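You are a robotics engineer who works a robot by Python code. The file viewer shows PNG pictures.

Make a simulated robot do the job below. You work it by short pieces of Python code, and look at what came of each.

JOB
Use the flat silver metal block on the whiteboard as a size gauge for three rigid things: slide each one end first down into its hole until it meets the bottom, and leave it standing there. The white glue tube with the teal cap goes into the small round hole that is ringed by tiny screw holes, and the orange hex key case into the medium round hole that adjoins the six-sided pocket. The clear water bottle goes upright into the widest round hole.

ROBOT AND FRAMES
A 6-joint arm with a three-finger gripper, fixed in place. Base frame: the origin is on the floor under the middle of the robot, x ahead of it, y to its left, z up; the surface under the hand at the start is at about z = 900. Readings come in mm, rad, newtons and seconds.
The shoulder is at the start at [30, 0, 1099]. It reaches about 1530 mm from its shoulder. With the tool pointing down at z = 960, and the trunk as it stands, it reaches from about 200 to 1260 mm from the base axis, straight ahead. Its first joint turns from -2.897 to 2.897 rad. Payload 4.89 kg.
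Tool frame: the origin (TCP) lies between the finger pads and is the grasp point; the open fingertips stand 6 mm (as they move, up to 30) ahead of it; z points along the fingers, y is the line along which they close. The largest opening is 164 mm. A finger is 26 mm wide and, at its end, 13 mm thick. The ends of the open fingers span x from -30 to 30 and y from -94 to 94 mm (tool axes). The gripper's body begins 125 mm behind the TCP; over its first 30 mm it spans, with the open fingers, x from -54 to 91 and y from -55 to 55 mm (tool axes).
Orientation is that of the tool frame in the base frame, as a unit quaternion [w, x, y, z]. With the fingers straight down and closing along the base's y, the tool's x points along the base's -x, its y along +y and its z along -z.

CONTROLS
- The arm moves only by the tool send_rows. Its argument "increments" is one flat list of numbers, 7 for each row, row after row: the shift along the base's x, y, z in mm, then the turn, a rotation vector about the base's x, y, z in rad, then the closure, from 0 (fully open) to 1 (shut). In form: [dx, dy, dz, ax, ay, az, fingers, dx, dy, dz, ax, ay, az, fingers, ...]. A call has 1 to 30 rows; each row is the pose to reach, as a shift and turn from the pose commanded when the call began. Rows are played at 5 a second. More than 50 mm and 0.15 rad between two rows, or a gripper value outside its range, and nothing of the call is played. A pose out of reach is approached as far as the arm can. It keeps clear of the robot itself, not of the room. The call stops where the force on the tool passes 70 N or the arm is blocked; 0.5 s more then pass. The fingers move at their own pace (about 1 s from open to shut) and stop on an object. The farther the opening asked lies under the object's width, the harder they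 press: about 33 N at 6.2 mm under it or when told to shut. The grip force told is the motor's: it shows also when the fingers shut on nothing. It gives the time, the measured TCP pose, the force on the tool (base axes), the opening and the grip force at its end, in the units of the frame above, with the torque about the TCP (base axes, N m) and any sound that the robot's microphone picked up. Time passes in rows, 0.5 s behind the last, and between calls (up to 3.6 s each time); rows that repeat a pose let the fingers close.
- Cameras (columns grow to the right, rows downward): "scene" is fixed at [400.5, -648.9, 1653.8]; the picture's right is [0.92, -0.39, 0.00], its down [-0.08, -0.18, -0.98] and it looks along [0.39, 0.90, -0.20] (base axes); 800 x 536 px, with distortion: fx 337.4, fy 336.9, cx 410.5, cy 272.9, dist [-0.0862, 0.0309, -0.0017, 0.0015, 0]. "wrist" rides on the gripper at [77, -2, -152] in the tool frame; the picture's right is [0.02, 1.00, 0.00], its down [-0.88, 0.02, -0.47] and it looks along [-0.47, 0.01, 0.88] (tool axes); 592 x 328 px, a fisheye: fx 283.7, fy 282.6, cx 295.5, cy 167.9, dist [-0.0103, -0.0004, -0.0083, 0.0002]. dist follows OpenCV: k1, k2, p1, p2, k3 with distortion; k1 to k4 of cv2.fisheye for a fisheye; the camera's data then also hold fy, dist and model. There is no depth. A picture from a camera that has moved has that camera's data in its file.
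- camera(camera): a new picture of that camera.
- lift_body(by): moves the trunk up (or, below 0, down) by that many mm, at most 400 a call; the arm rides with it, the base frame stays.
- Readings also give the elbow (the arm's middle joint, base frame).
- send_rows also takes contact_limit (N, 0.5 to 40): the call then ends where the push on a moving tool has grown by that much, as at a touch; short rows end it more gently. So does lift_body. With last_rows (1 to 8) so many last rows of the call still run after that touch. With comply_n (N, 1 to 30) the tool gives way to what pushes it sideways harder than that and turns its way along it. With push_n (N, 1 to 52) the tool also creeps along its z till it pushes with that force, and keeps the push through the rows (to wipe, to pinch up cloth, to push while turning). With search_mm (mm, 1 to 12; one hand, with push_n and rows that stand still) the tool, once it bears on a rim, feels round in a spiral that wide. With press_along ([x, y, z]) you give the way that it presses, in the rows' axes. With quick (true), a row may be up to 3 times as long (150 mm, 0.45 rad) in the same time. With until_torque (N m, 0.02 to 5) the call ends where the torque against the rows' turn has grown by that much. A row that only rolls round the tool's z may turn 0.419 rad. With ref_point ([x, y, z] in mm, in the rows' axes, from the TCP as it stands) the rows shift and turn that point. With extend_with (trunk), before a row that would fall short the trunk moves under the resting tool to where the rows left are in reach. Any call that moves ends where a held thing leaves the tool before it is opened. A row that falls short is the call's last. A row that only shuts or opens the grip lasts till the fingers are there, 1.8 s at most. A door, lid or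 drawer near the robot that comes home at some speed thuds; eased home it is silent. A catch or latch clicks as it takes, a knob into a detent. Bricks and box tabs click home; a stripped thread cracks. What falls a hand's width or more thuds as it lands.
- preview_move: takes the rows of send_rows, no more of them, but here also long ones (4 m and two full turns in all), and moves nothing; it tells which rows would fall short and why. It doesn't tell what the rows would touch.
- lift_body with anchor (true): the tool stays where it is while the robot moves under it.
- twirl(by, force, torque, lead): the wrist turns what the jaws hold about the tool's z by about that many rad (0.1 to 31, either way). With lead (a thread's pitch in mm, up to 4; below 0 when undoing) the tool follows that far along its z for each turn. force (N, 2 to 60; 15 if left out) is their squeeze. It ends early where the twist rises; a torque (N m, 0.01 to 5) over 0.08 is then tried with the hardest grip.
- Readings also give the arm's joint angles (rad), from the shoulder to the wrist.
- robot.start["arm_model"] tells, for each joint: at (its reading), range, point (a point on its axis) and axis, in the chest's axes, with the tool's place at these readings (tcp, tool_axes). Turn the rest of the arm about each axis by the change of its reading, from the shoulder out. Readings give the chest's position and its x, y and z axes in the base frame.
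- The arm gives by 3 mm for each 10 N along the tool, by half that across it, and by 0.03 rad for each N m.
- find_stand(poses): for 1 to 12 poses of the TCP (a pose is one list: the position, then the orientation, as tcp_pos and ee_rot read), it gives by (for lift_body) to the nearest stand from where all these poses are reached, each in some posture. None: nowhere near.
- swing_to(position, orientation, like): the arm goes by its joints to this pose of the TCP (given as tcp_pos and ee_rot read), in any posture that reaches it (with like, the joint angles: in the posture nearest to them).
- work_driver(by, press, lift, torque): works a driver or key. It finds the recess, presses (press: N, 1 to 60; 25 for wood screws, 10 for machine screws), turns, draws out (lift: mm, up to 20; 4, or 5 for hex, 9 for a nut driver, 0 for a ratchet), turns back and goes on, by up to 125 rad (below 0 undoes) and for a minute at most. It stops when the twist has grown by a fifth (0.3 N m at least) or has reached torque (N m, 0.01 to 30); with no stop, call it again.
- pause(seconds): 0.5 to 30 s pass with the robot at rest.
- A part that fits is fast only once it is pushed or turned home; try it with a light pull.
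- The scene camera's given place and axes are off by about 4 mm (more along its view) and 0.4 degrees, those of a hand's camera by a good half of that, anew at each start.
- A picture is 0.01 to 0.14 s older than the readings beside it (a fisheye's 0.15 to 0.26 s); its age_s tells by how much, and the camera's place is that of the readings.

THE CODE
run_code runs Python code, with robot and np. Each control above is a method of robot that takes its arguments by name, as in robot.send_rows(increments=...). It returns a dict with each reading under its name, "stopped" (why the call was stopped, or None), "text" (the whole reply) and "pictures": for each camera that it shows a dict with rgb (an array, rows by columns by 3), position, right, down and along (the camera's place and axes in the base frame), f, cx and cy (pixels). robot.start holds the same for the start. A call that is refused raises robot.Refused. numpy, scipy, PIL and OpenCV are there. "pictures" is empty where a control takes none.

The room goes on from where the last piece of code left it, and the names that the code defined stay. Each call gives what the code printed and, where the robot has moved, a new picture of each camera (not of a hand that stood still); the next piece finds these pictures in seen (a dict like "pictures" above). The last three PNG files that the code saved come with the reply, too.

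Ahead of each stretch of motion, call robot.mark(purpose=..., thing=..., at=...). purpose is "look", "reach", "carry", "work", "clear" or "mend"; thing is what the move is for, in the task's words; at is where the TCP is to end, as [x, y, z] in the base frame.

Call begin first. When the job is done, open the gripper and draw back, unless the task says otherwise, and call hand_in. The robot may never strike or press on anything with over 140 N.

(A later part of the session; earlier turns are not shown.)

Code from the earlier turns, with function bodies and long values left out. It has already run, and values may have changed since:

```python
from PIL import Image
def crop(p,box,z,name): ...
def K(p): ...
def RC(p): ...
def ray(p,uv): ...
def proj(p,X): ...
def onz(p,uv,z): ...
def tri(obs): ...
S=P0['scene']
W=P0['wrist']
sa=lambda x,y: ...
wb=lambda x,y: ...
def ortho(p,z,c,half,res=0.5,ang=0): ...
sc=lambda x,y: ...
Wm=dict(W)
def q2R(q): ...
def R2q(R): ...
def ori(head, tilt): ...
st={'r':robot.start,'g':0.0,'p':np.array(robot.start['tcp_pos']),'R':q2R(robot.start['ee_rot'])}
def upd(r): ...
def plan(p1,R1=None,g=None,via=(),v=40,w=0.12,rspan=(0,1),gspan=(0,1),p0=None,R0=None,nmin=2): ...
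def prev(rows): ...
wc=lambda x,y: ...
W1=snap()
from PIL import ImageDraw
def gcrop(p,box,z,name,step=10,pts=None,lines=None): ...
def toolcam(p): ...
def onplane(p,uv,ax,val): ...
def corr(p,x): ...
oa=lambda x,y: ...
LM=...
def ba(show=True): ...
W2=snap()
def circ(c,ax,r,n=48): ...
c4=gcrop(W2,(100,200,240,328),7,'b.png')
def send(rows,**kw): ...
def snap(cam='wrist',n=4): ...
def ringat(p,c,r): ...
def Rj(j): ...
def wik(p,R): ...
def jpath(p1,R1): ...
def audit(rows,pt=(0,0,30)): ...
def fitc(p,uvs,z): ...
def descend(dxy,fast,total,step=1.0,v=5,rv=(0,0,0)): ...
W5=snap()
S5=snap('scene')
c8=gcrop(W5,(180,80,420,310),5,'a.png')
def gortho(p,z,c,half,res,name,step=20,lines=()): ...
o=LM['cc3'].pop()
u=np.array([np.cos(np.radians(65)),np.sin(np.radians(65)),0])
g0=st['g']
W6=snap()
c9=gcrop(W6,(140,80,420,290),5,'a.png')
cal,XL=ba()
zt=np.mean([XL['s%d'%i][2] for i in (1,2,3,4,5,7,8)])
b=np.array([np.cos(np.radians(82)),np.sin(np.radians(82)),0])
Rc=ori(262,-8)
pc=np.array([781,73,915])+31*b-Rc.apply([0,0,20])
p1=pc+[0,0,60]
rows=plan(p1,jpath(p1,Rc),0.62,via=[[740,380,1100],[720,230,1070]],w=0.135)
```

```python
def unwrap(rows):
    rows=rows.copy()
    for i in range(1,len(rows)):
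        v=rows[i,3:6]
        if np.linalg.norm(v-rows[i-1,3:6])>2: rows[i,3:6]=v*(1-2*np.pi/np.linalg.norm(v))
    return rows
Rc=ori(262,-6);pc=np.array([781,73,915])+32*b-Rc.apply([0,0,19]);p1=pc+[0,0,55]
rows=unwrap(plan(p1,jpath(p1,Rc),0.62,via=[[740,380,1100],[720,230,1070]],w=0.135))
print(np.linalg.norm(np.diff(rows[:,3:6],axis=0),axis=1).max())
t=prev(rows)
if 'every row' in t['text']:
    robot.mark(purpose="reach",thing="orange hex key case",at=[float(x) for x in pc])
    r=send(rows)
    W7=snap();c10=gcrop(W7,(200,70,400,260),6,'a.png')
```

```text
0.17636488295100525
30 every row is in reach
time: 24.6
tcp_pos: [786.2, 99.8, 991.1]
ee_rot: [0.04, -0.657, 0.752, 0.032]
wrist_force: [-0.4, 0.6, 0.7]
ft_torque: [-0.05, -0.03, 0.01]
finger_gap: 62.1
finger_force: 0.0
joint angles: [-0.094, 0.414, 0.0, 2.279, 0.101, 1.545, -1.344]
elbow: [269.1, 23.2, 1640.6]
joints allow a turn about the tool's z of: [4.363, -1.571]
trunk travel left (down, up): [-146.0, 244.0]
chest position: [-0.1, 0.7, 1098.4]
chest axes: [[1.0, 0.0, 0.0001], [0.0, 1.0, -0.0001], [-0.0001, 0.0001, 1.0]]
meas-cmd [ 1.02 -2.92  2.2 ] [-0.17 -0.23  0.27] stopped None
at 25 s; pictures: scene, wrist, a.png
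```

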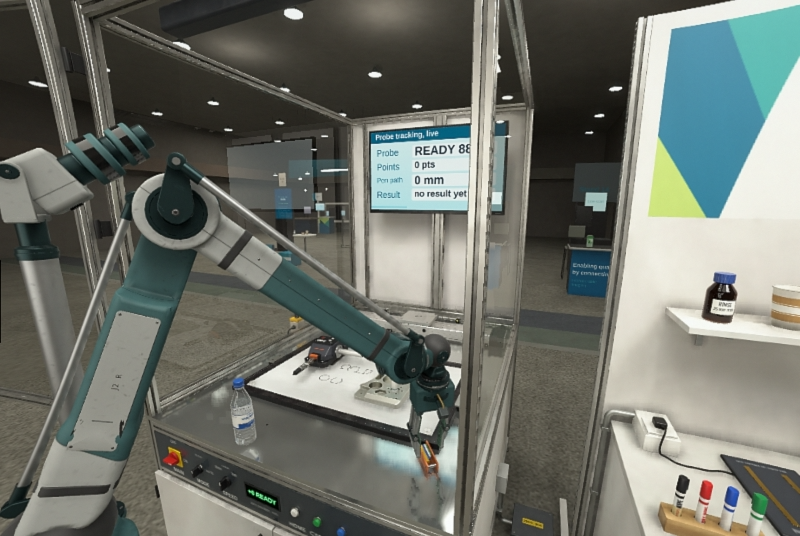

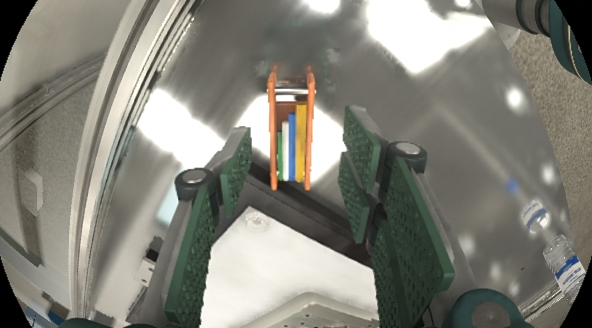

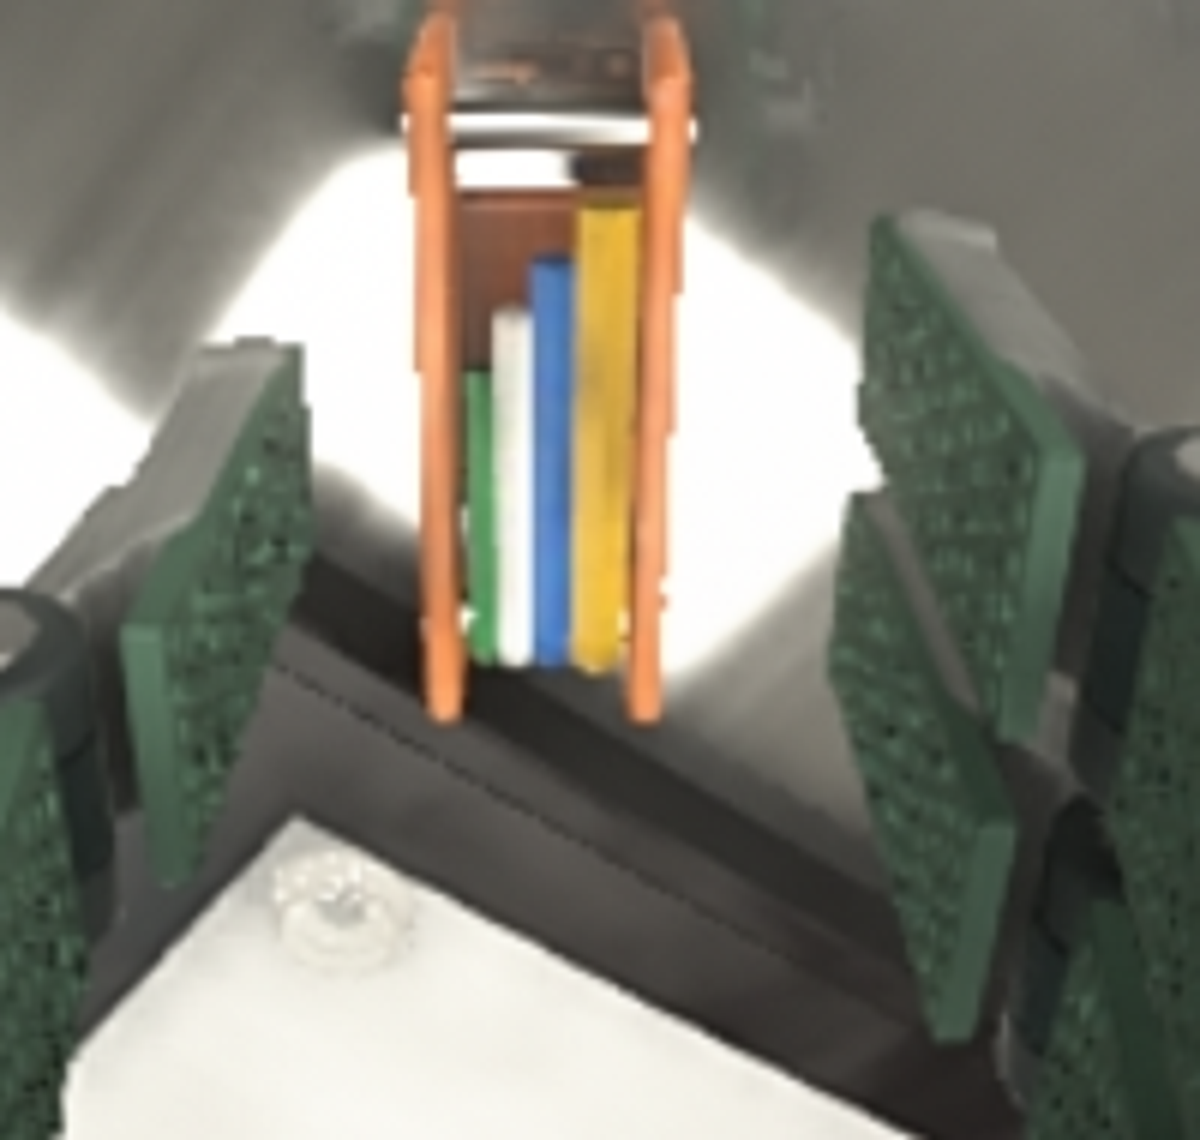

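```python
LM['wbc'].append((W7,c10(296,816)))
for k,q in dict(cc1=(671,78),cc2=(428,72),cc3=(443,723),cc4=(646,721)).items(): LM[k].append((W7,c10(*q)))
cal,XL=ba(False);print(cal[:3],{k:XL[k] for k in('wbc','cc1','cc2','cc3','cc4')})
P=onz(corr(W7,cal),[c10(671,78),c10(428,72),c10(443,723),c10(646,721)],928);print(P)
n_,f_=P[:2].mean(0),P[2:].mean(0);print(n_,f_,np.linalg.norm(f_-n_),np.degrees(np.arctan2(*(f_-n_)[1::-1])))
print(W7['tcp'],W7['est'],W7['R'].inv().apply(np.array([n_,f_])-W7['tcp']))
T7=toolcam(corr(W7,cal));print(onplane(T7,[c10(300,345),c10(312,545),c10(872,215),c10(828,670)],2,26))
c11=gcrop(W7,(480,170,592,328),7,'a.png')
```

```text
[ 0.26 -1.67 -0.96] {'wbc': array([848.5 , 204.46, 909.13]), 'cc1': array([771.9 ,  74.23, 923.8 ]), 'cc2': array([802.51,  70.  , 924.01]), 'cc3': array([816.54, 175.75, 921.66]), 'cc4': array([784.2 , 177.14, 923.4 ])}
[[772.08  73.15 928.  ]
 [802.06  68.96 928.  ]
 [815.53 171.23 928.  ]
 [784.27 174.16 928.  ]]
[787.07  71.06 928.  ] [799.9 172.7 928. ] 102.44465619643287 82.80668272769302
[786.34 102.55 989.16] [785.48 101.85 989.56] [[ 37.19  -4.69  57.69]
 [-64.71  -3.74  68.15]]
[[ 11.91 -31.95  26.  ]
 [-13.41 -31.62  26.  ]
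 [ 28.74  31.15  26.  ]
 [-29.35  31.32  26.  ]]
at 25 s; pictures: a.png
```

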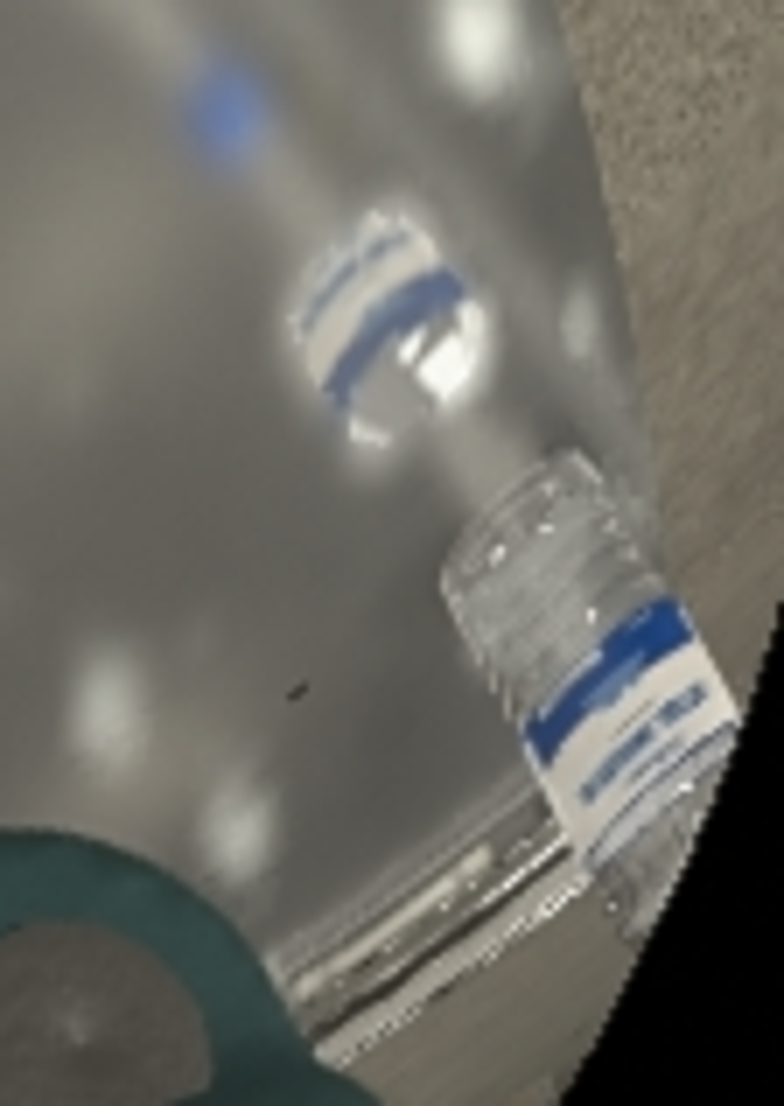

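```python
b=(f_-n_)/np.linalg.norm(f_-n_)
Rc=ori(262.7,-6);off=W7['est']-W7['tcp']
pc=np.array([n_[0],n_[1],914])+off*[1,1,0]+31*b-Rc.apply([0,0,19]);print(pc)
rows=plan(pc,Rc,0.68,via=[pc+[0,0,30]],v=16)
last=rows[-1].copy();last[6]=0.86;rows=np.vstack([rows,last])
robot.mark(purpose="reach",thing="orange hex key case",at=[float(x) for x in pc])
r=send(rows)
W8=snap();c12=gcrop(W8,(200,80,400,270),6,'a.png')
```

```text
[789.85  99.14 932.9 ]
time: 27.1
tcp_pos: [787.8, 99.9, 932.6]
ee_rot: [0.037, -0.66, 0.75, 0.033]
wrist_force: [-0.7, 0.3, 4.2]
ft_torque: [-0.07, 0.13, -0.05]
finger_gap: 36.1
finger_force: 32.7
joint angles: [-0.094, 0.489, 0.0, 2.374, 0.096, 1.55, -1.351]
elbow: [307.8, 23.6, 1622.6]
joints allow a turn about the tool's z of: [4.363, -1.571]
trunk travel left (down, up): [-146.0, 244.0]
chest position: [-0.1, 0.6, 1098.4]
chest axes: [[1.0, 0.0, 0.0001], [0.0, 1.0, 0.0], [-0.0001, 0.0, 1.0]]
meas-cmd [-2.05  0.76 -0.3 ] [-0.31  0.08 -0.  ] stopped None
at 27 s; pictures: scene, wrist, a.png
```

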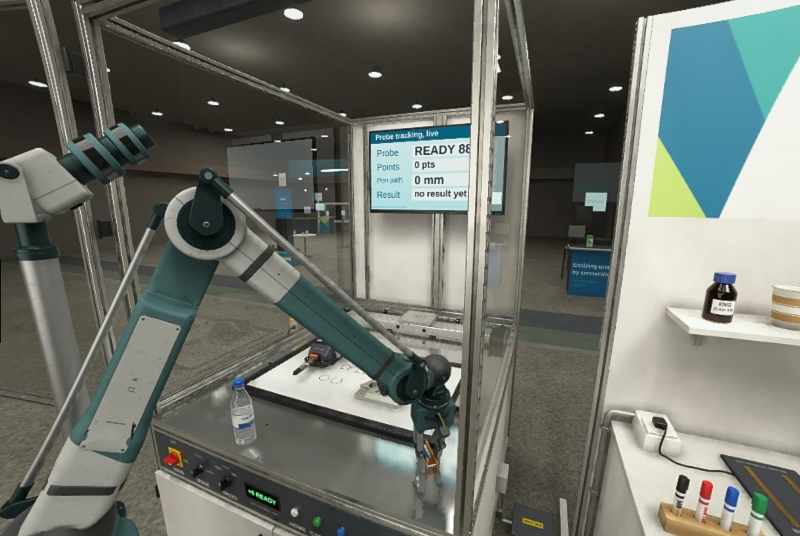

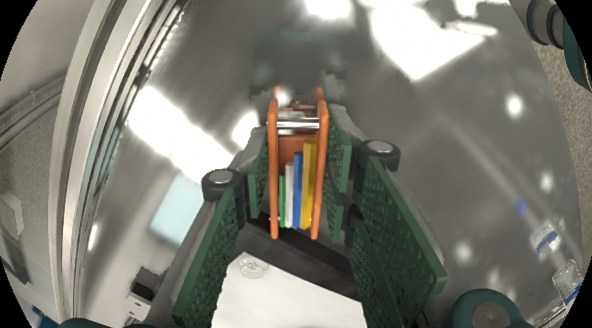

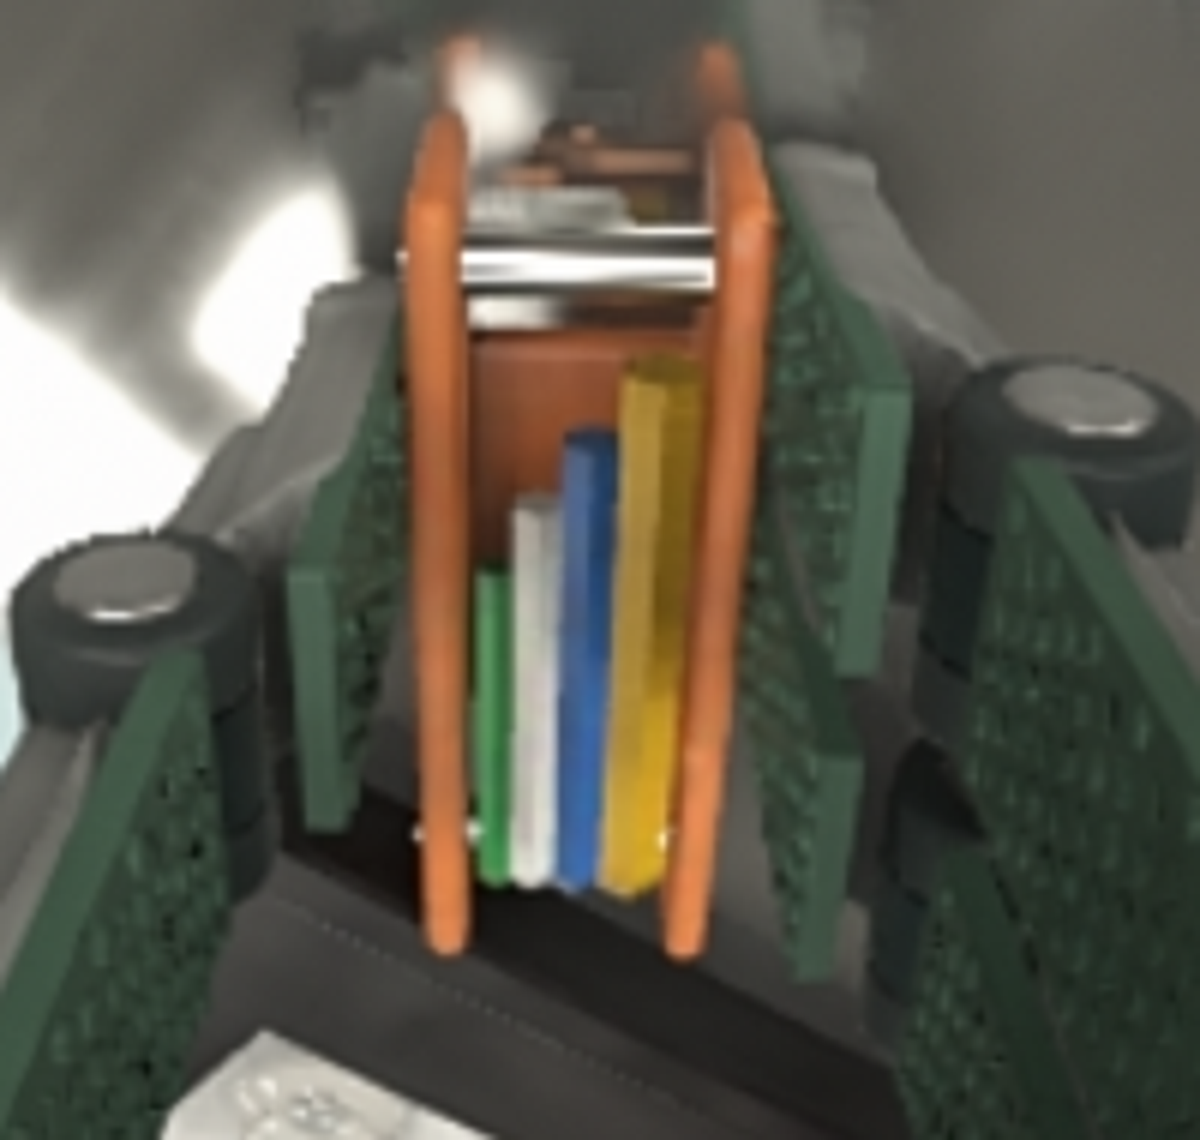

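```python
W8c=corr(W8,cal);print(W8['tcp'],W8['est'])
for z in (924,927,930):
    P=onz(W8c,[c12(408,203),c12(777,213),c12(423,955),c12(706,960)],z);print(z,np.linalg.norm(P[0]-P[1]),np.linalg.norm(P[2]-P[3]),P[:2].mean(0),P[2:].mean(0),np.linalg.norm(P[:2].mean(0)-P[2:].mean(0)))
print(onz(W8c,[c12(447,113),c12(733,120)],900).mean(0))
P=onz(W8c,[c12(423,955),c12(706,960)],928).mean(0)
cb=W8['R'].inv().apply(np.r_[P[:2],914]-W8['tcp']);print(cb)
R1=ori(55,84);hm=np.array([760.3,527.7]);p1=np.r_[hm,968]-R1.apply(cb);print(p1)
rows=unwrap(plan(p1,jpath(p1,R1),via=[st['p']+[-10,0,150],[680,290,1080],p1+[-15,-40,60]],rspan=(0.02,0.98),w=0.145))
audit(rows,cb)
if len(rows)<=30: prev(rows)
print(robot.find_stand(poses=[[*(p1-[0,0,50]),*R2q(R1)]])['text'])
```

```text
[788.17 101.26 931.47] [789.23  99.37 932.81]
924 35.78323507743499 37.72360886662841 [784.24  73.42 924.  ] [798.09 178.98 924.  ] 106.46807785193157
927 35.0785046073032 36.980663837926656 [784.15  72.16 927.  ] [797.73 175.64 927.  ] 104.37124959153932
930 34.37377413717131 36.23771880922479 [784.06  70.9  930.  ] [797.37 172.31 930.  ] 102.27442133114705
[784.2   72.56 900.  ]
[-71.78  -0.05  24.7 ]
[ 750.56  513.69 1041.97]
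[788. 100. 943.] pt [798. 173. 925.] wrist [ 785.   70. 1238.] wall 95 46 bottle 635 [  5.   6.  89. -78.]
[784. 105. 971.] pt [795. 178. 955.] wrist [ 778.   71. 1266.] wall 101 54 bottle 629 [  5.   6.  88. -76.]
[ 775.  121. 1003.] pt [794. 193. 991.] wrist [ 759.   72. 1295.] wall 115 78 bottle 613 [  6.   9.  86. -70.]
[ 767.  138. 1020.] pt [ 796.  208. 1014.] wrist [ 741.   72. 1309.] wall 127 104 bottle 599 [  6.  12.  84. -63.]
[ 761.  154. 1032.] pt [ 798.  220. 1031.] wrist [ 725.   71. 1315.] wall 138 129 bottle 587 [  6.  16.  81. -56.]
[ 756.  170. 1042.] pt [ 800.  231. 1044.] wrist [ 711.   70. 1318.] wall 148 154 bottle 576 [  6.  19.  79. -49.]
[ 751.  185. 1049.] pt [ 802.  240. 1055.] wrist [ 698.   70. 1317.] wall 157 178 bottle 566 [  6.  22.  77. -43.]
[ 747.  200. 1054.] pt [ 804.  249. 1064.] wrist [ 685.   70. 1314.] wall 165 201 bottle 557 [  6.  25.  75. -36.]
[ 743.  215. 1059.] pt [ 806.  256. 1071.] wrist [ 674.   71. 1310.] wall 174 224 bottle 549 [  6.  28.  74. -30.]
[ 740.  229. 1063.] pt [ 807.  262. 1076.] wrist [ 664.   72. 1304.] wall 182 246 bottle 540 [  6.  32.  72. -23.]
[ 737.  244. 1067.] pt [ 807.  269. 1079.] wrist [ 655.   74. 1296.] wall 190 268 bottle 532 [  7.  35.  70. -17.]
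[ 734.  258. 1070.] pt [ 808.  275. 1080.] wrist [ 646.   76. 1288.] wall 198 288 bottle 524 [  7.  38.  68. -10.]
[ 732.  272. 1072.] pt [ 807.  281. 1079.] wrist [ 638.   80. 1278.] wall 206 307 bottle 516 [ 7. 41. 67. -3.]
[ 730.  286. 1074.] pt [ 806.  288. 1077.] wrist [ 631.   84. 1268.] wall 214 324 bottle 508 [ 8. 44. 65.  3.]
[ 729.  300. 1076.] pt [ 805.  295. 1074.] wrist [ 624.   89. 1258.] wall 222 340 bottle 499 [ 8. 47. 63. 10.]
[ 728.  313. 1077.] pt [ 803.  303. 1069.] wrist [ 618.   95. 1246.] wall 231 354 bottle 491 [ 9. 49. 61. 16.]
[ 727.  327. 1078.] pt [ 800.  312. 1064.] wrist [ 612.  102. 1235.] wall 240 366 bottle 482 [10. 52. 59. 23.]
[ 727.  341. 1079.] pt [ 797.  322. 1057.] wrist [ 607.  110. 1223.] wall 249 377 bottle 472 [11. 55. 57. 30.]
[ 726.  354. 1080.] pt [ 793.  334. 1051.] wrist [ 602.  119. 1212.] wall 259 386 bottle 463 [12. 57. 55. 36.]
[ 726.  368. 1080.] pt [ 789.  346. 1043.] wrist [ 598.  129. 1200.] wall 269 393 bottle 453 [13. 60. 53. 43.]
[ 727.  382. 1080.] pt [ 785.  360. 1036.] wrist [ 593.  139. 1188.] wall 279 398 bottle 443 [14. 62. 51. 50.]
[ 728.  395. 1079.] pt [ 781.  375. 1029.] wrist [ 589.  151. 1176.] wall 290 401 bottle 432 [15. 64. 49. 56.]
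[ 729.  409. 1079.] pt [ 776.  392. 1022.] wrist [ 586.  163. 1164.] wall 301 404 bottle 421 [16. 67. 46. 63.]
[ 730.  423. 1077.] pt [ 771.  410. 1015.] wrist [ 583.  176. 1152.] wall 313 405 bottle 410 [18. 69. 44. 70.]
[ 732.  438. 1076.] pt [ 767.  429. 1009.] wrist [ 580.  191. 1140.] wall 325 404 bottle 399 [19. 71. 41. 76.]
[ 735.  453. 1073.] pt [ 762.  450. 1002.] wrist [ 578.  207. 1127.] wall 338 404 bottle 387 [21. 73. 38. 83.]
[ 738.  469. 1069.] pt [759. 472. 996.] wrist [ 576.  224. 1114.] wall 351 402 bottle 376 [22. 75. 35. 89.]
[ 742.  488. 1062.] pt [757. 497. 988.] wrist [ 576.  244. 1099.] wall 366 402 bottle 365 [24. 77. 32. 96.]
[ 748.  508. 1049.] pt [758. 521. 975.] wrist [ 579.  266. 1080.] wall 379 404 bottle 356 [ 26.  78.  30. 100.]
[ 751.  514. 1042.] pt [760. 528. 968.] wrist [ 581.  272. 1073.] wall 382 407 bottle 355 [ 26.  78.  29. 101.]
30 every row is in reach
by: 0.0
at 27 s; pictures: scene, wrist
```

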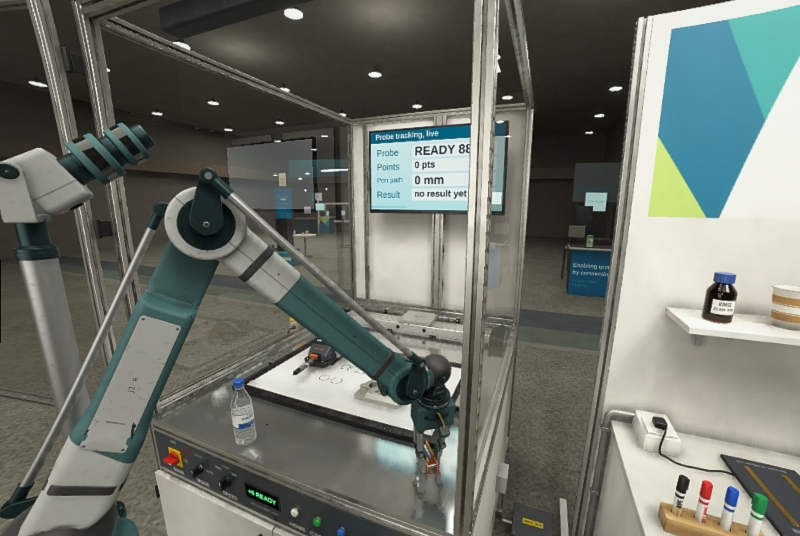

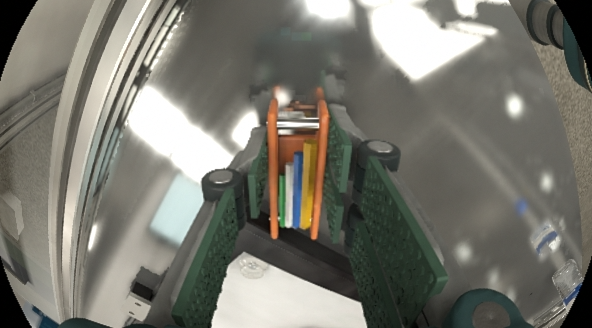

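```python
rows=unwrap(plan(p1,jpath(p1,R1),via=[st['p']+[-10,0,150],[675,290,1080],p1+[-35,-35,60]],rspan=(0.02,0.98),w=0.146))
print(len(rows))
robot.mark(purpose="carry",thing="orange hex key case, into the medium round hole",at=[750.6,513.7,995])
r=send(rows)
W9=snap();S9=snap('scene');c13=gcrop(W9,(190,90,410,300),5,'a.png');gcrop(S9,(330,340,450,450),8,'b.png')
```

```text
30
time: 33.6
tcp_pos: [752.2, 514.4, 1040.6]
ee_rot: [-0.309, 0.659, 0.347, 0.591]
wrist_force: [-0.2, -0.1, -1.6]
ft_torque: [-0.06, 0.03, -0.01]
finger_gap: 36.1
finger_force: 33.0
joint angles: [-0.456, 0.595, 0.0, 2.798, 1.349, 0.524, 1.761]
elbow: [329.5, 145.0, 1589.0]
joints allow a turn about the tool's z of: [1.222, -4.712]
trunk travel left (down, up): [-146.0, 244.0]
chest position: [-0.1, 0.6, 1098.5]
chest axes: [[1.0, 0.0001, 0.0001], [-0.0001, 1.0, 0.0], [-0.0001, 0.0, 1.0]]
meas-cmd [ 1.64  0.71 -1.37] [-0.35  0.04  0.39] stopped None
at 34 s; pictures: scene, wrist, a.png, b.png
```

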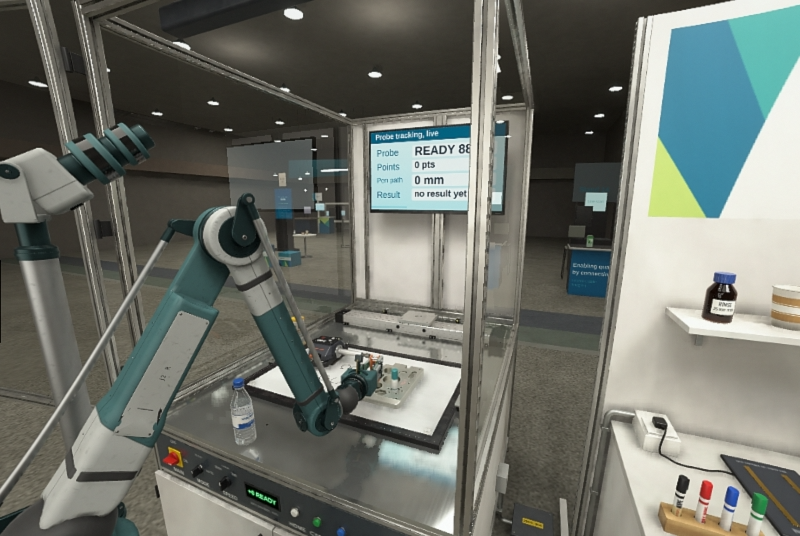

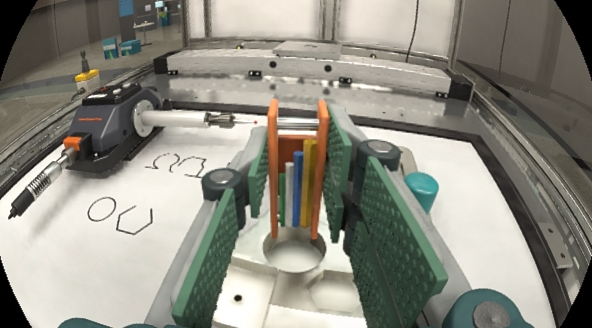

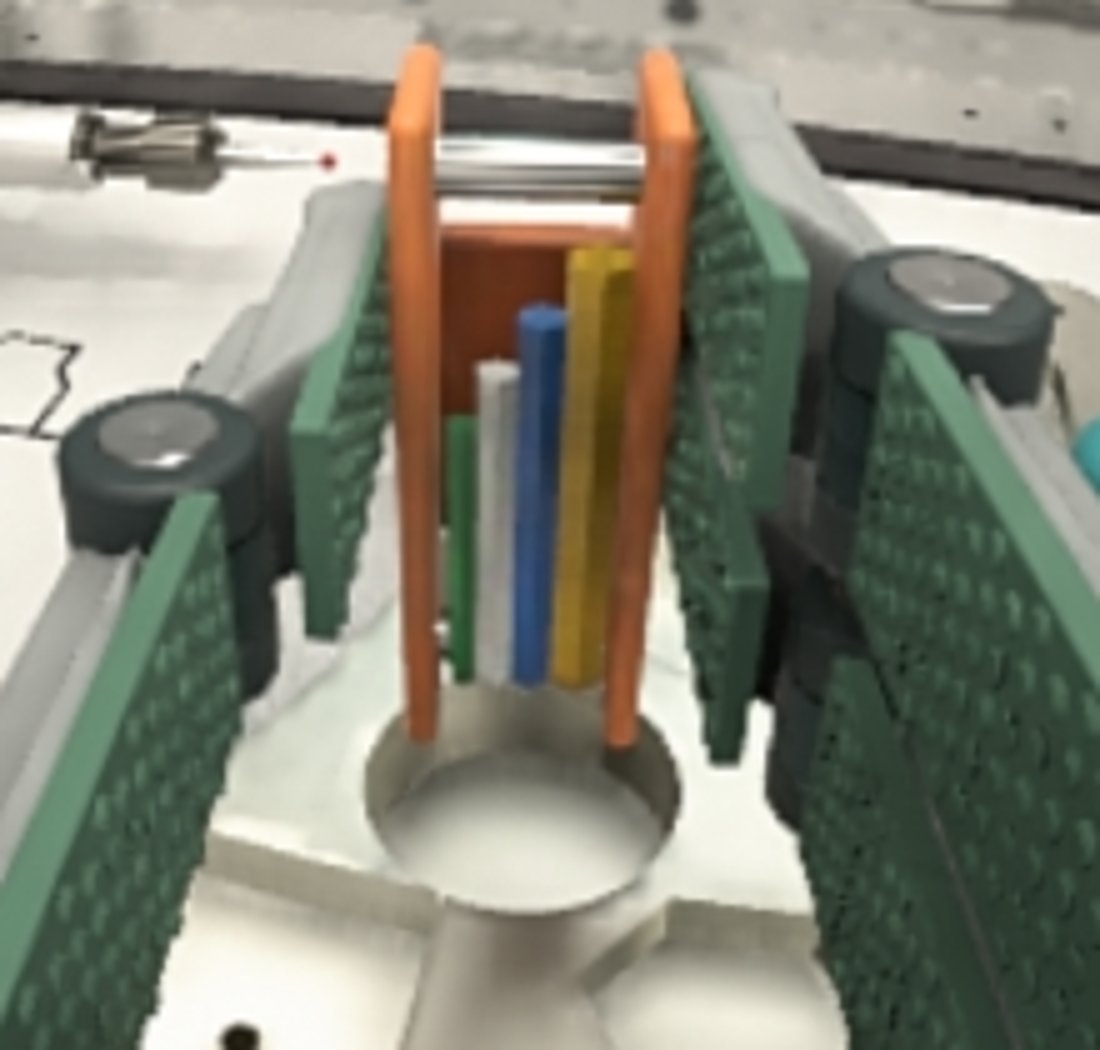

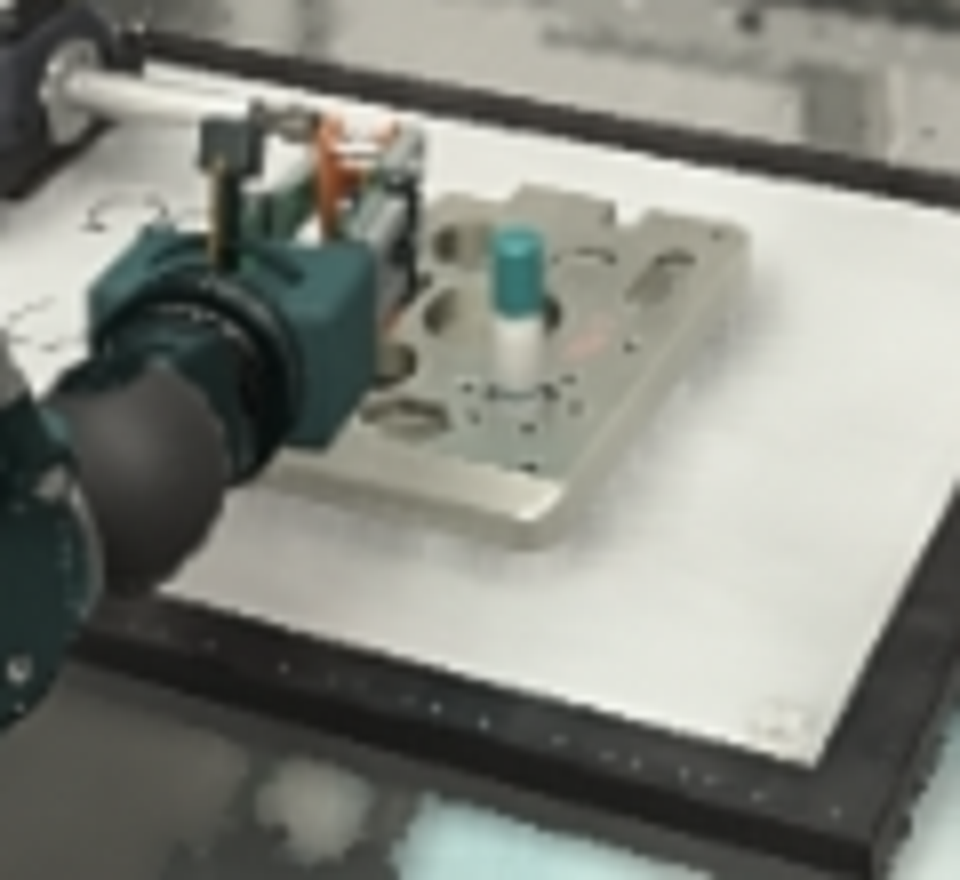

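```python
Wc=corr(W9,cal)
uv=[c13(*q) for q in [(364,790),(378,742),(399,714),(645,717),(672,755),(682,795),(660,858),(600,900),(530,914),(460,903),(385,850)]]
for z in (941,944,947): print(z,fitc(Wc,uv,z))
h=fitc(Wc,uv,944)[0]
foot=W9['tcp']+W9['R'].apply(cb);cu=W8['R'].inv().apply(-b);cw=W8['R'].inv().apply([0,0,1]);ax=W9['R'].apply(cu);print(foot,ax*100,W9['tcp'],W9['est'])
wv=W9['R'].apply(cw);yv=W9['R'].apply([0,1,0])
rect=lambda c:np.array([c+18*i*yv+14*j*wv for i,j in[(1,1),(1,-1),(-1,-1),(-1,1),(1,1)]])
gcrop(W9,(240,90,360,290),6,'a.png',lines=[proj(Wc,rect(c)) for c in(foot,foot+103*ax,np.r_[foot[:2],944])]+[proj(Wc,circ([*h[:2],944-d],[0,0,1],h[2])) for d in (0,22)])
```

```text
941 (array([761.33, 529.14,  28.05]), np.float64(0.17848740677412778))
944 (array([759.86, 527.14,  27.62]), np.float64(0.17573666611299643))
947 (array([758.39, 525.13,  27.18]), np.float64(0.17298592544394253))
[760.12 529.13 967.96] [ 0.23  1.18 99.99] [ 750.53  515.51 1042.02] [ 751.05  513.9  1041.56]
at 34 s; pictures: a.png
```

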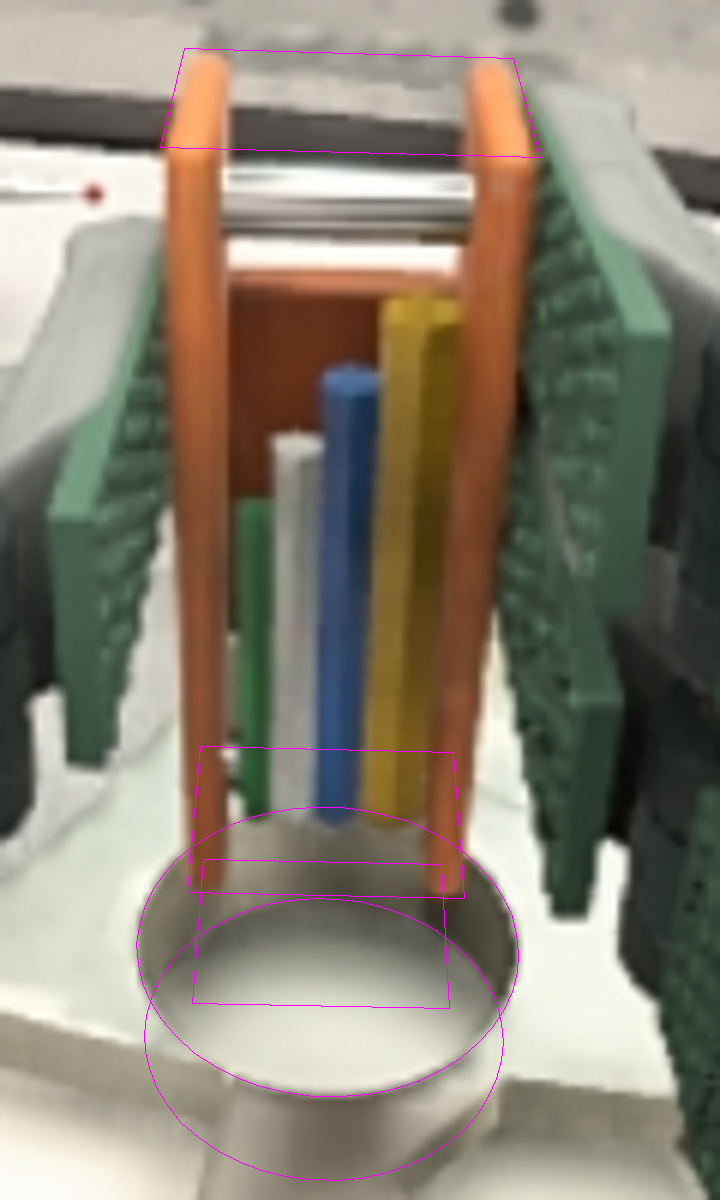

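```python
p_before=st['p'].copy()
rows=descend([-0.1,-2],40,53,1.1,rv=(0.006,0,0));t=prev(rows)
robot.mark(purpose="carry",thing="orange hex key case, into the medium round hole",at=[751,512,995.5])
r=send(rows,contact_limit=4)
W10=snap();c14=gcrop(W10,(190,90,450,300),5,'a.png')
```

```text
23 every row is in reach
time: 37.8
tcp_pos: [748.8, 512.6, 993.8]
ee_rot: [-0.308, 0.658, 0.343, 0.595]
wrist_force: [-0.8, 0.4, 0.3]
ft_torque: [0.04, -0.05, 0.0]
finger_gap: 36.1
finger_force: 33.0
joint angles: [-0.457, 0.691, 0.0, 2.892, 1.365, 0.511, 1.749]
elbow: [366.1, 170.5, 1556.1]
joints allow a turn about the tool's z of: [1.222, -4.712]
trunk travel left (down, up): [-146.0, 244.0]
chest position: [0.0, 0.6, 1098.4]
chest axes: [[1.0, 0.0, 0.0], [0.0, 1.0, 0.0], [0.0, 0.0, 1.0]]
stopped in row 19: the force on the tool changed by as much as was asked; the commanded pose now lies on the row's line, as far along as the tool got
meas-cmd [-2.15  0.7   5.44] [-0.17 -0.24 -0.24] stopped stopped in row 19: the force on the tool changed by as much as was asked; the commanded pose now lies on the row's line, as far along as the tool got
at 38 s; pictures: scene, wrist, a.png
```

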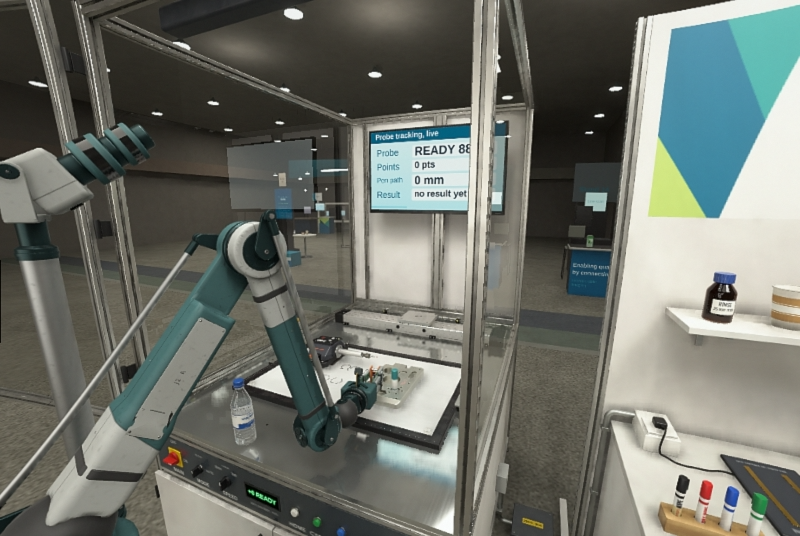

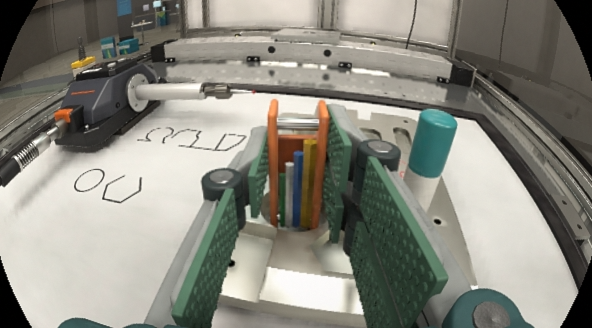

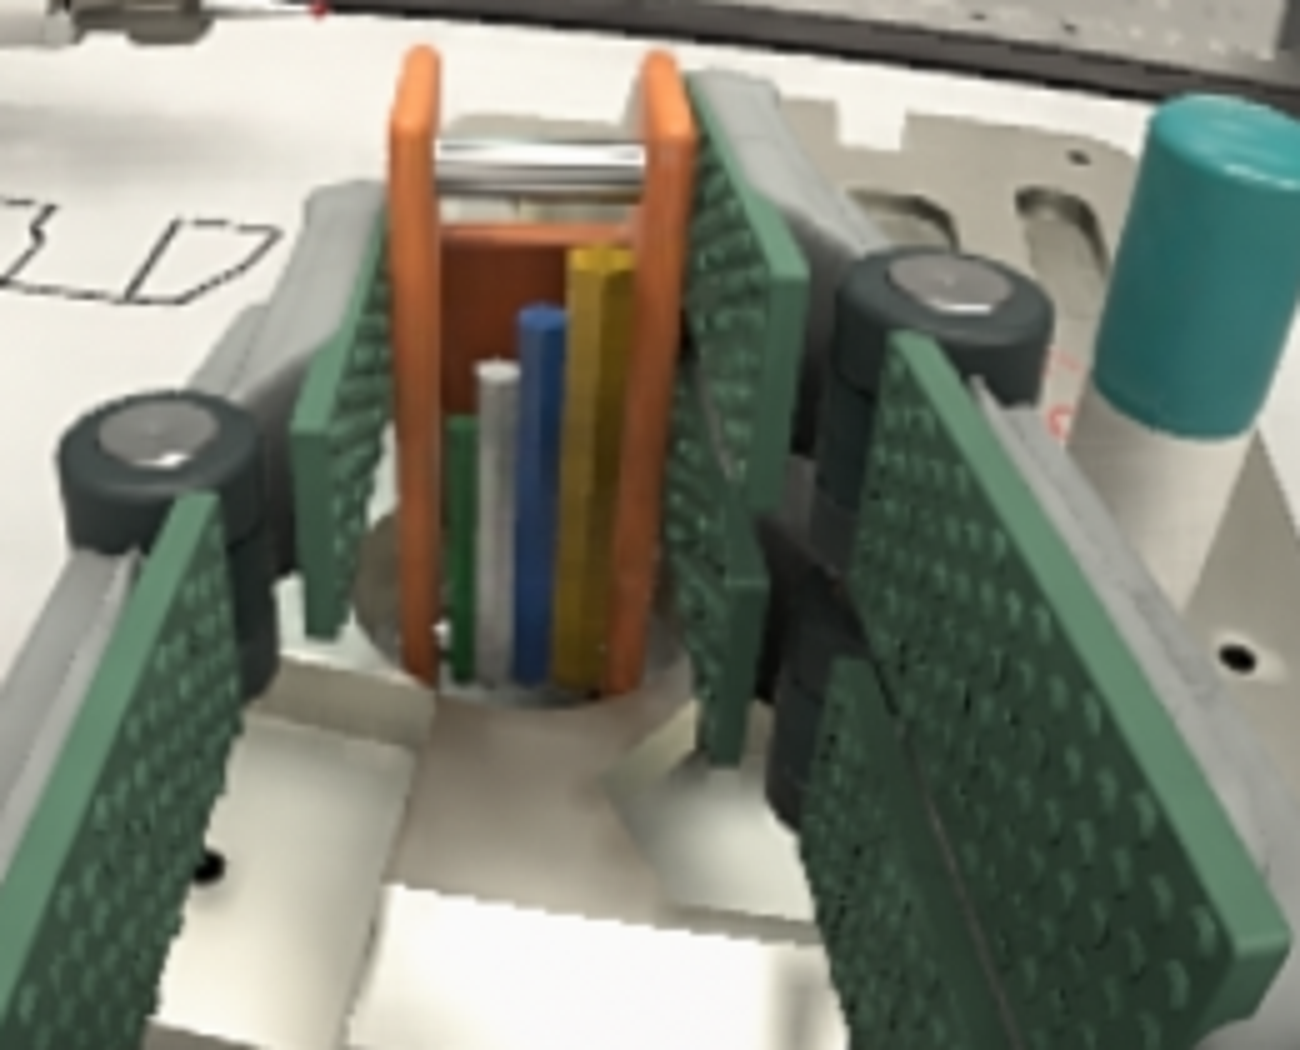

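```python
st['p']=np.array([750.2,512.2,994.0])
u=np.array([np.cos(np.radians(55)),np.sin(np.radians(55)),0])
p1=st['p']-45*u+[0,0,85]
g0=st['g'];st['g']=0.65
rows=np.vstack([[0,0,0,0,0,0,0.65],plan(p1,v=24)]);st['g']=g0
t=prev(rows)
if 'every row' in t['text']:
    robot.mark(purpose="clear",thing="orange hex key case",at=[float(x) for x in p1])
    r=send(rows)
    W11=snap();c15=gcrop(W11,(190,110,450,320),5,'a.png')
sb=lambda x,y:(215+(x+.5)/12-.5,365+(y+.5)/12-.5)
Sc=corr(S,cal);W7c=corr(W7,cal)
X=tri([(Sc,sb(352,715)),(W7c,c11(600,665))]);print(X, tri([(Sc,sb(335,570)),(W7c,c11(660,790))]))
d=ray(Sc,sb(280,184));o=Sc['position'];tt=np.dot(X[0][:2]-o[:2],d[:2])/np.dot(d[:2],d[:2]);print('cap top',o+tt*d)
print('dia',np.arccos(np.dot(ray(W7c,c11(523,730)),ray(W7c,c11(676,598))))*np.linalg.norm(X[0]-W7c['position']))
```

```text
8 every row is in reach
time: 40.3
tcp_pos: [724.7, 474.1, 1080.9]
ee_rot: [-0.309, 0.658, 0.343, 0.595]
wrist_force: [0.6, 0.2, 0.5]
ft_torque: [0.01, -0.02, 0.03]
finger_gap: 57.8
finger_force: 0.1
joint angles: [-0.417, 0.489, 0.0, 2.775, 1.372, 0.552, 1.738]
elbow: [287.2, 112.0, 1623.0]
joints allow a turn about the tool's z of: [1.222, -4.712]
trunk travel left (down, up): [-146.0, 244.0]
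chest position: [0.1, 0.6, 1098.4]
chest axes: [[1.0, 0.0, -0.0001], [0.0, 1.0, 0.0], [0.0001, 0.0, 1.0]]
meas-cmd [ 0.31 -1.24  1.9 ] [0.08 0.04 0.07] stopped None
(array([278.01, 422.97, 958.17]), array([2.36, 2.36])) (array([ 279.37,  423.21, 1004.88]), array([0.51, 0.51]))
cap top [ 279.42  423.13 1120.4 ]
dia 62.89713719118013
at 40 s; pictures: scene, wrist, a.png
```

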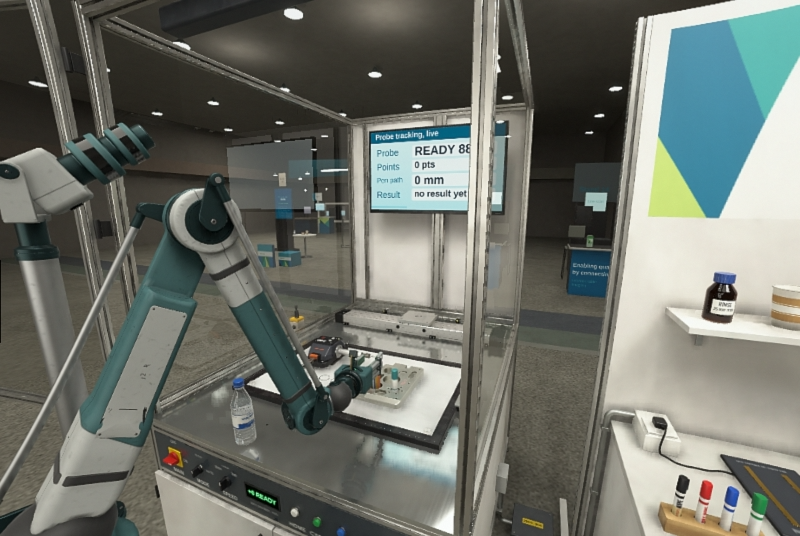

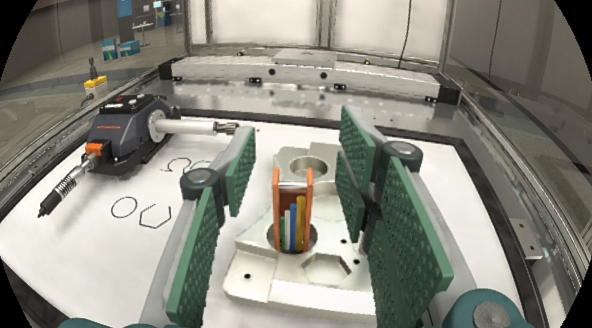

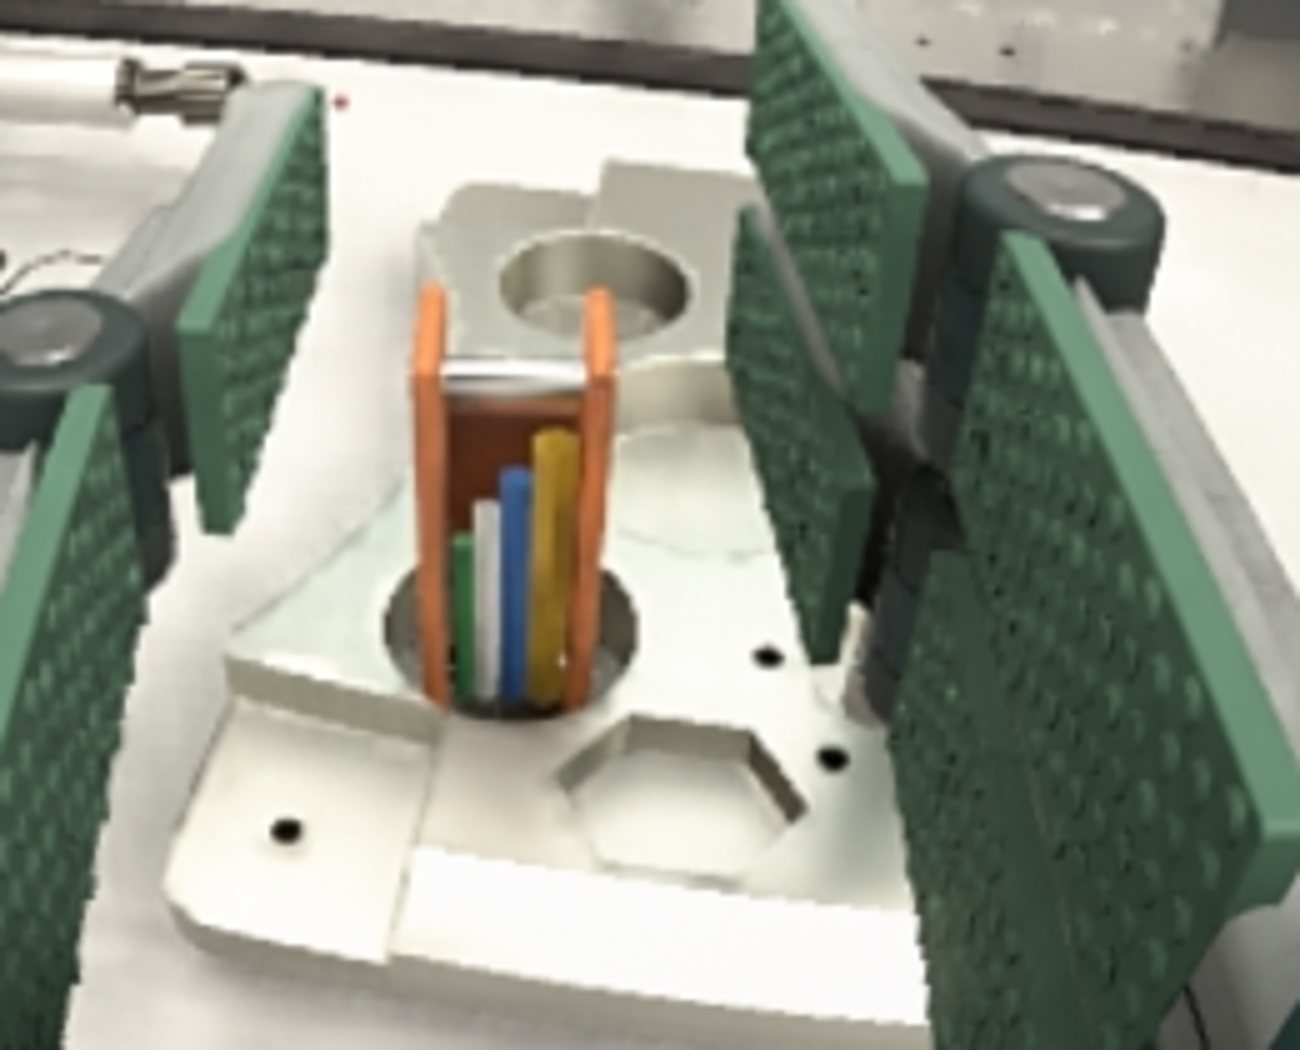

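```python
Rb=ori(135,0);p1=np.array([278,424,1185.])
rows=unwrap(plan(p1,jpath(p1,Rb),0.58,via=[[650,470,1200],[330,440,1260]],w=0.13))
audit(rows);t=prev(rows)
```

```text
[ 721.  475. 1085.] pt [ 738.  499. 1081.] wrist [ 557.  230. 1119.] wall 369 399 bottle 357 [23. 78. 33. 99.]
[ 709.  474. 1100.] pt [ 724.  499. 1096.] wrist [ 562.  220. 1147.] wall 359 403 bottle 367 [22. 75. 38. 98.]
[ 689.  472. 1120.] pt [ 701.  499. 1113.] wrist [ 565.  210. 1184.] wall 350 411 bottle 375 [21. 72. 45. 97.]
[ 664.  470. 1138.] pt [ 675.  497. 1129.] wrist [ 564.  204. 1222.] wall 346 424 bottle 378 [21. 68. 51. 95.]
[ 637.  468. 1154.] pt [ 645.  495. 1144.] wrist [ 559.  201. 1260.] wall 348 441 bottle 376 [21. 65. 56. 94.]
[ 606.  465. 1169.] pt [ 612.  491. 1156.] wrist [ 550.  203. 1296.] wall 355 462 bottle 368 [21. 60. 60. 92.]
[ 574.  462. 1182.] pt [ 577.  487. 1167.] wrist [ 537.  208. 1332.] wall 368 486 bottle 355 [22. 56. 64. 91.]
[ 539.  458. 1194.] pt [ 541.  483. 1176.] wrist [ 521.  217. 1366.] wall 386 514 bottle 337 [24. 51. 67. 90.]
[ 504.  455. 1203.] pt [ 504.  478. 1184.] wrist [ 501.  230. 1397.] wall 409 543 bottle 313 [26. 46. 70. 90.]
[ 468.  451. 1210.] pt [ 467.  472. 1189.] wrist [ 478.  246. 1425.] wall 436 576 bottle 285 [29. 41. 72. 90.]
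[ 433.  447. 1215.] pt [ 431.  465. 1192.] wrist [ 452.  265. 1449.] wall 468 609 bottle 253 [32. 35. 74. 91.]
[ 399.  443. 1218.] pt [ 396.  459. 1192.] wrist [ 424.  287. 1470.] wall 504 644 bottle 218 [36. 29. 76. 92.]
[ 367.  439. 1218.] pt [ 364.  452. 1191.] wrist [ 394.  312. 1485.] wall 542 678 bottle 179 [41. 23. 78. 94.]
[ 338.  435. 1214.] pt [ 335.  445. 1186.] wrist [ 364.  339. 1494.] wall 583 712 bottle 139 [45. 17. 80. 97.]
[ 313.  431. 1208.] pt [ 310.  438. 1179.] wrist [ 333.  366. 1497.] wall 624 744 bottle 98 [ 50.  11.  83. 100.]
[ 292.  427. 1198.] pt [ 291.  431. 1169.] wrist [ 304.  395. 1493.] wall 665 774 bottle 57 [ 55.   6.  86. 102.]
[ 281.  425. 1189.] pt [ 281.  426. 1159.] wrist [ 284.  417. 1486.] wall 694 793 bottle 28 [ 59.   1.  89. 104.]
[ 278.  424. 1185.] pt [ 278.  424. 1155.] wrist [ 278.  424. 1482.] wall 704 799 bottle 18 [ 60.   0.  90. 105.]
18 every row is in reach
at 40 s; pictures: scene, wrist
```

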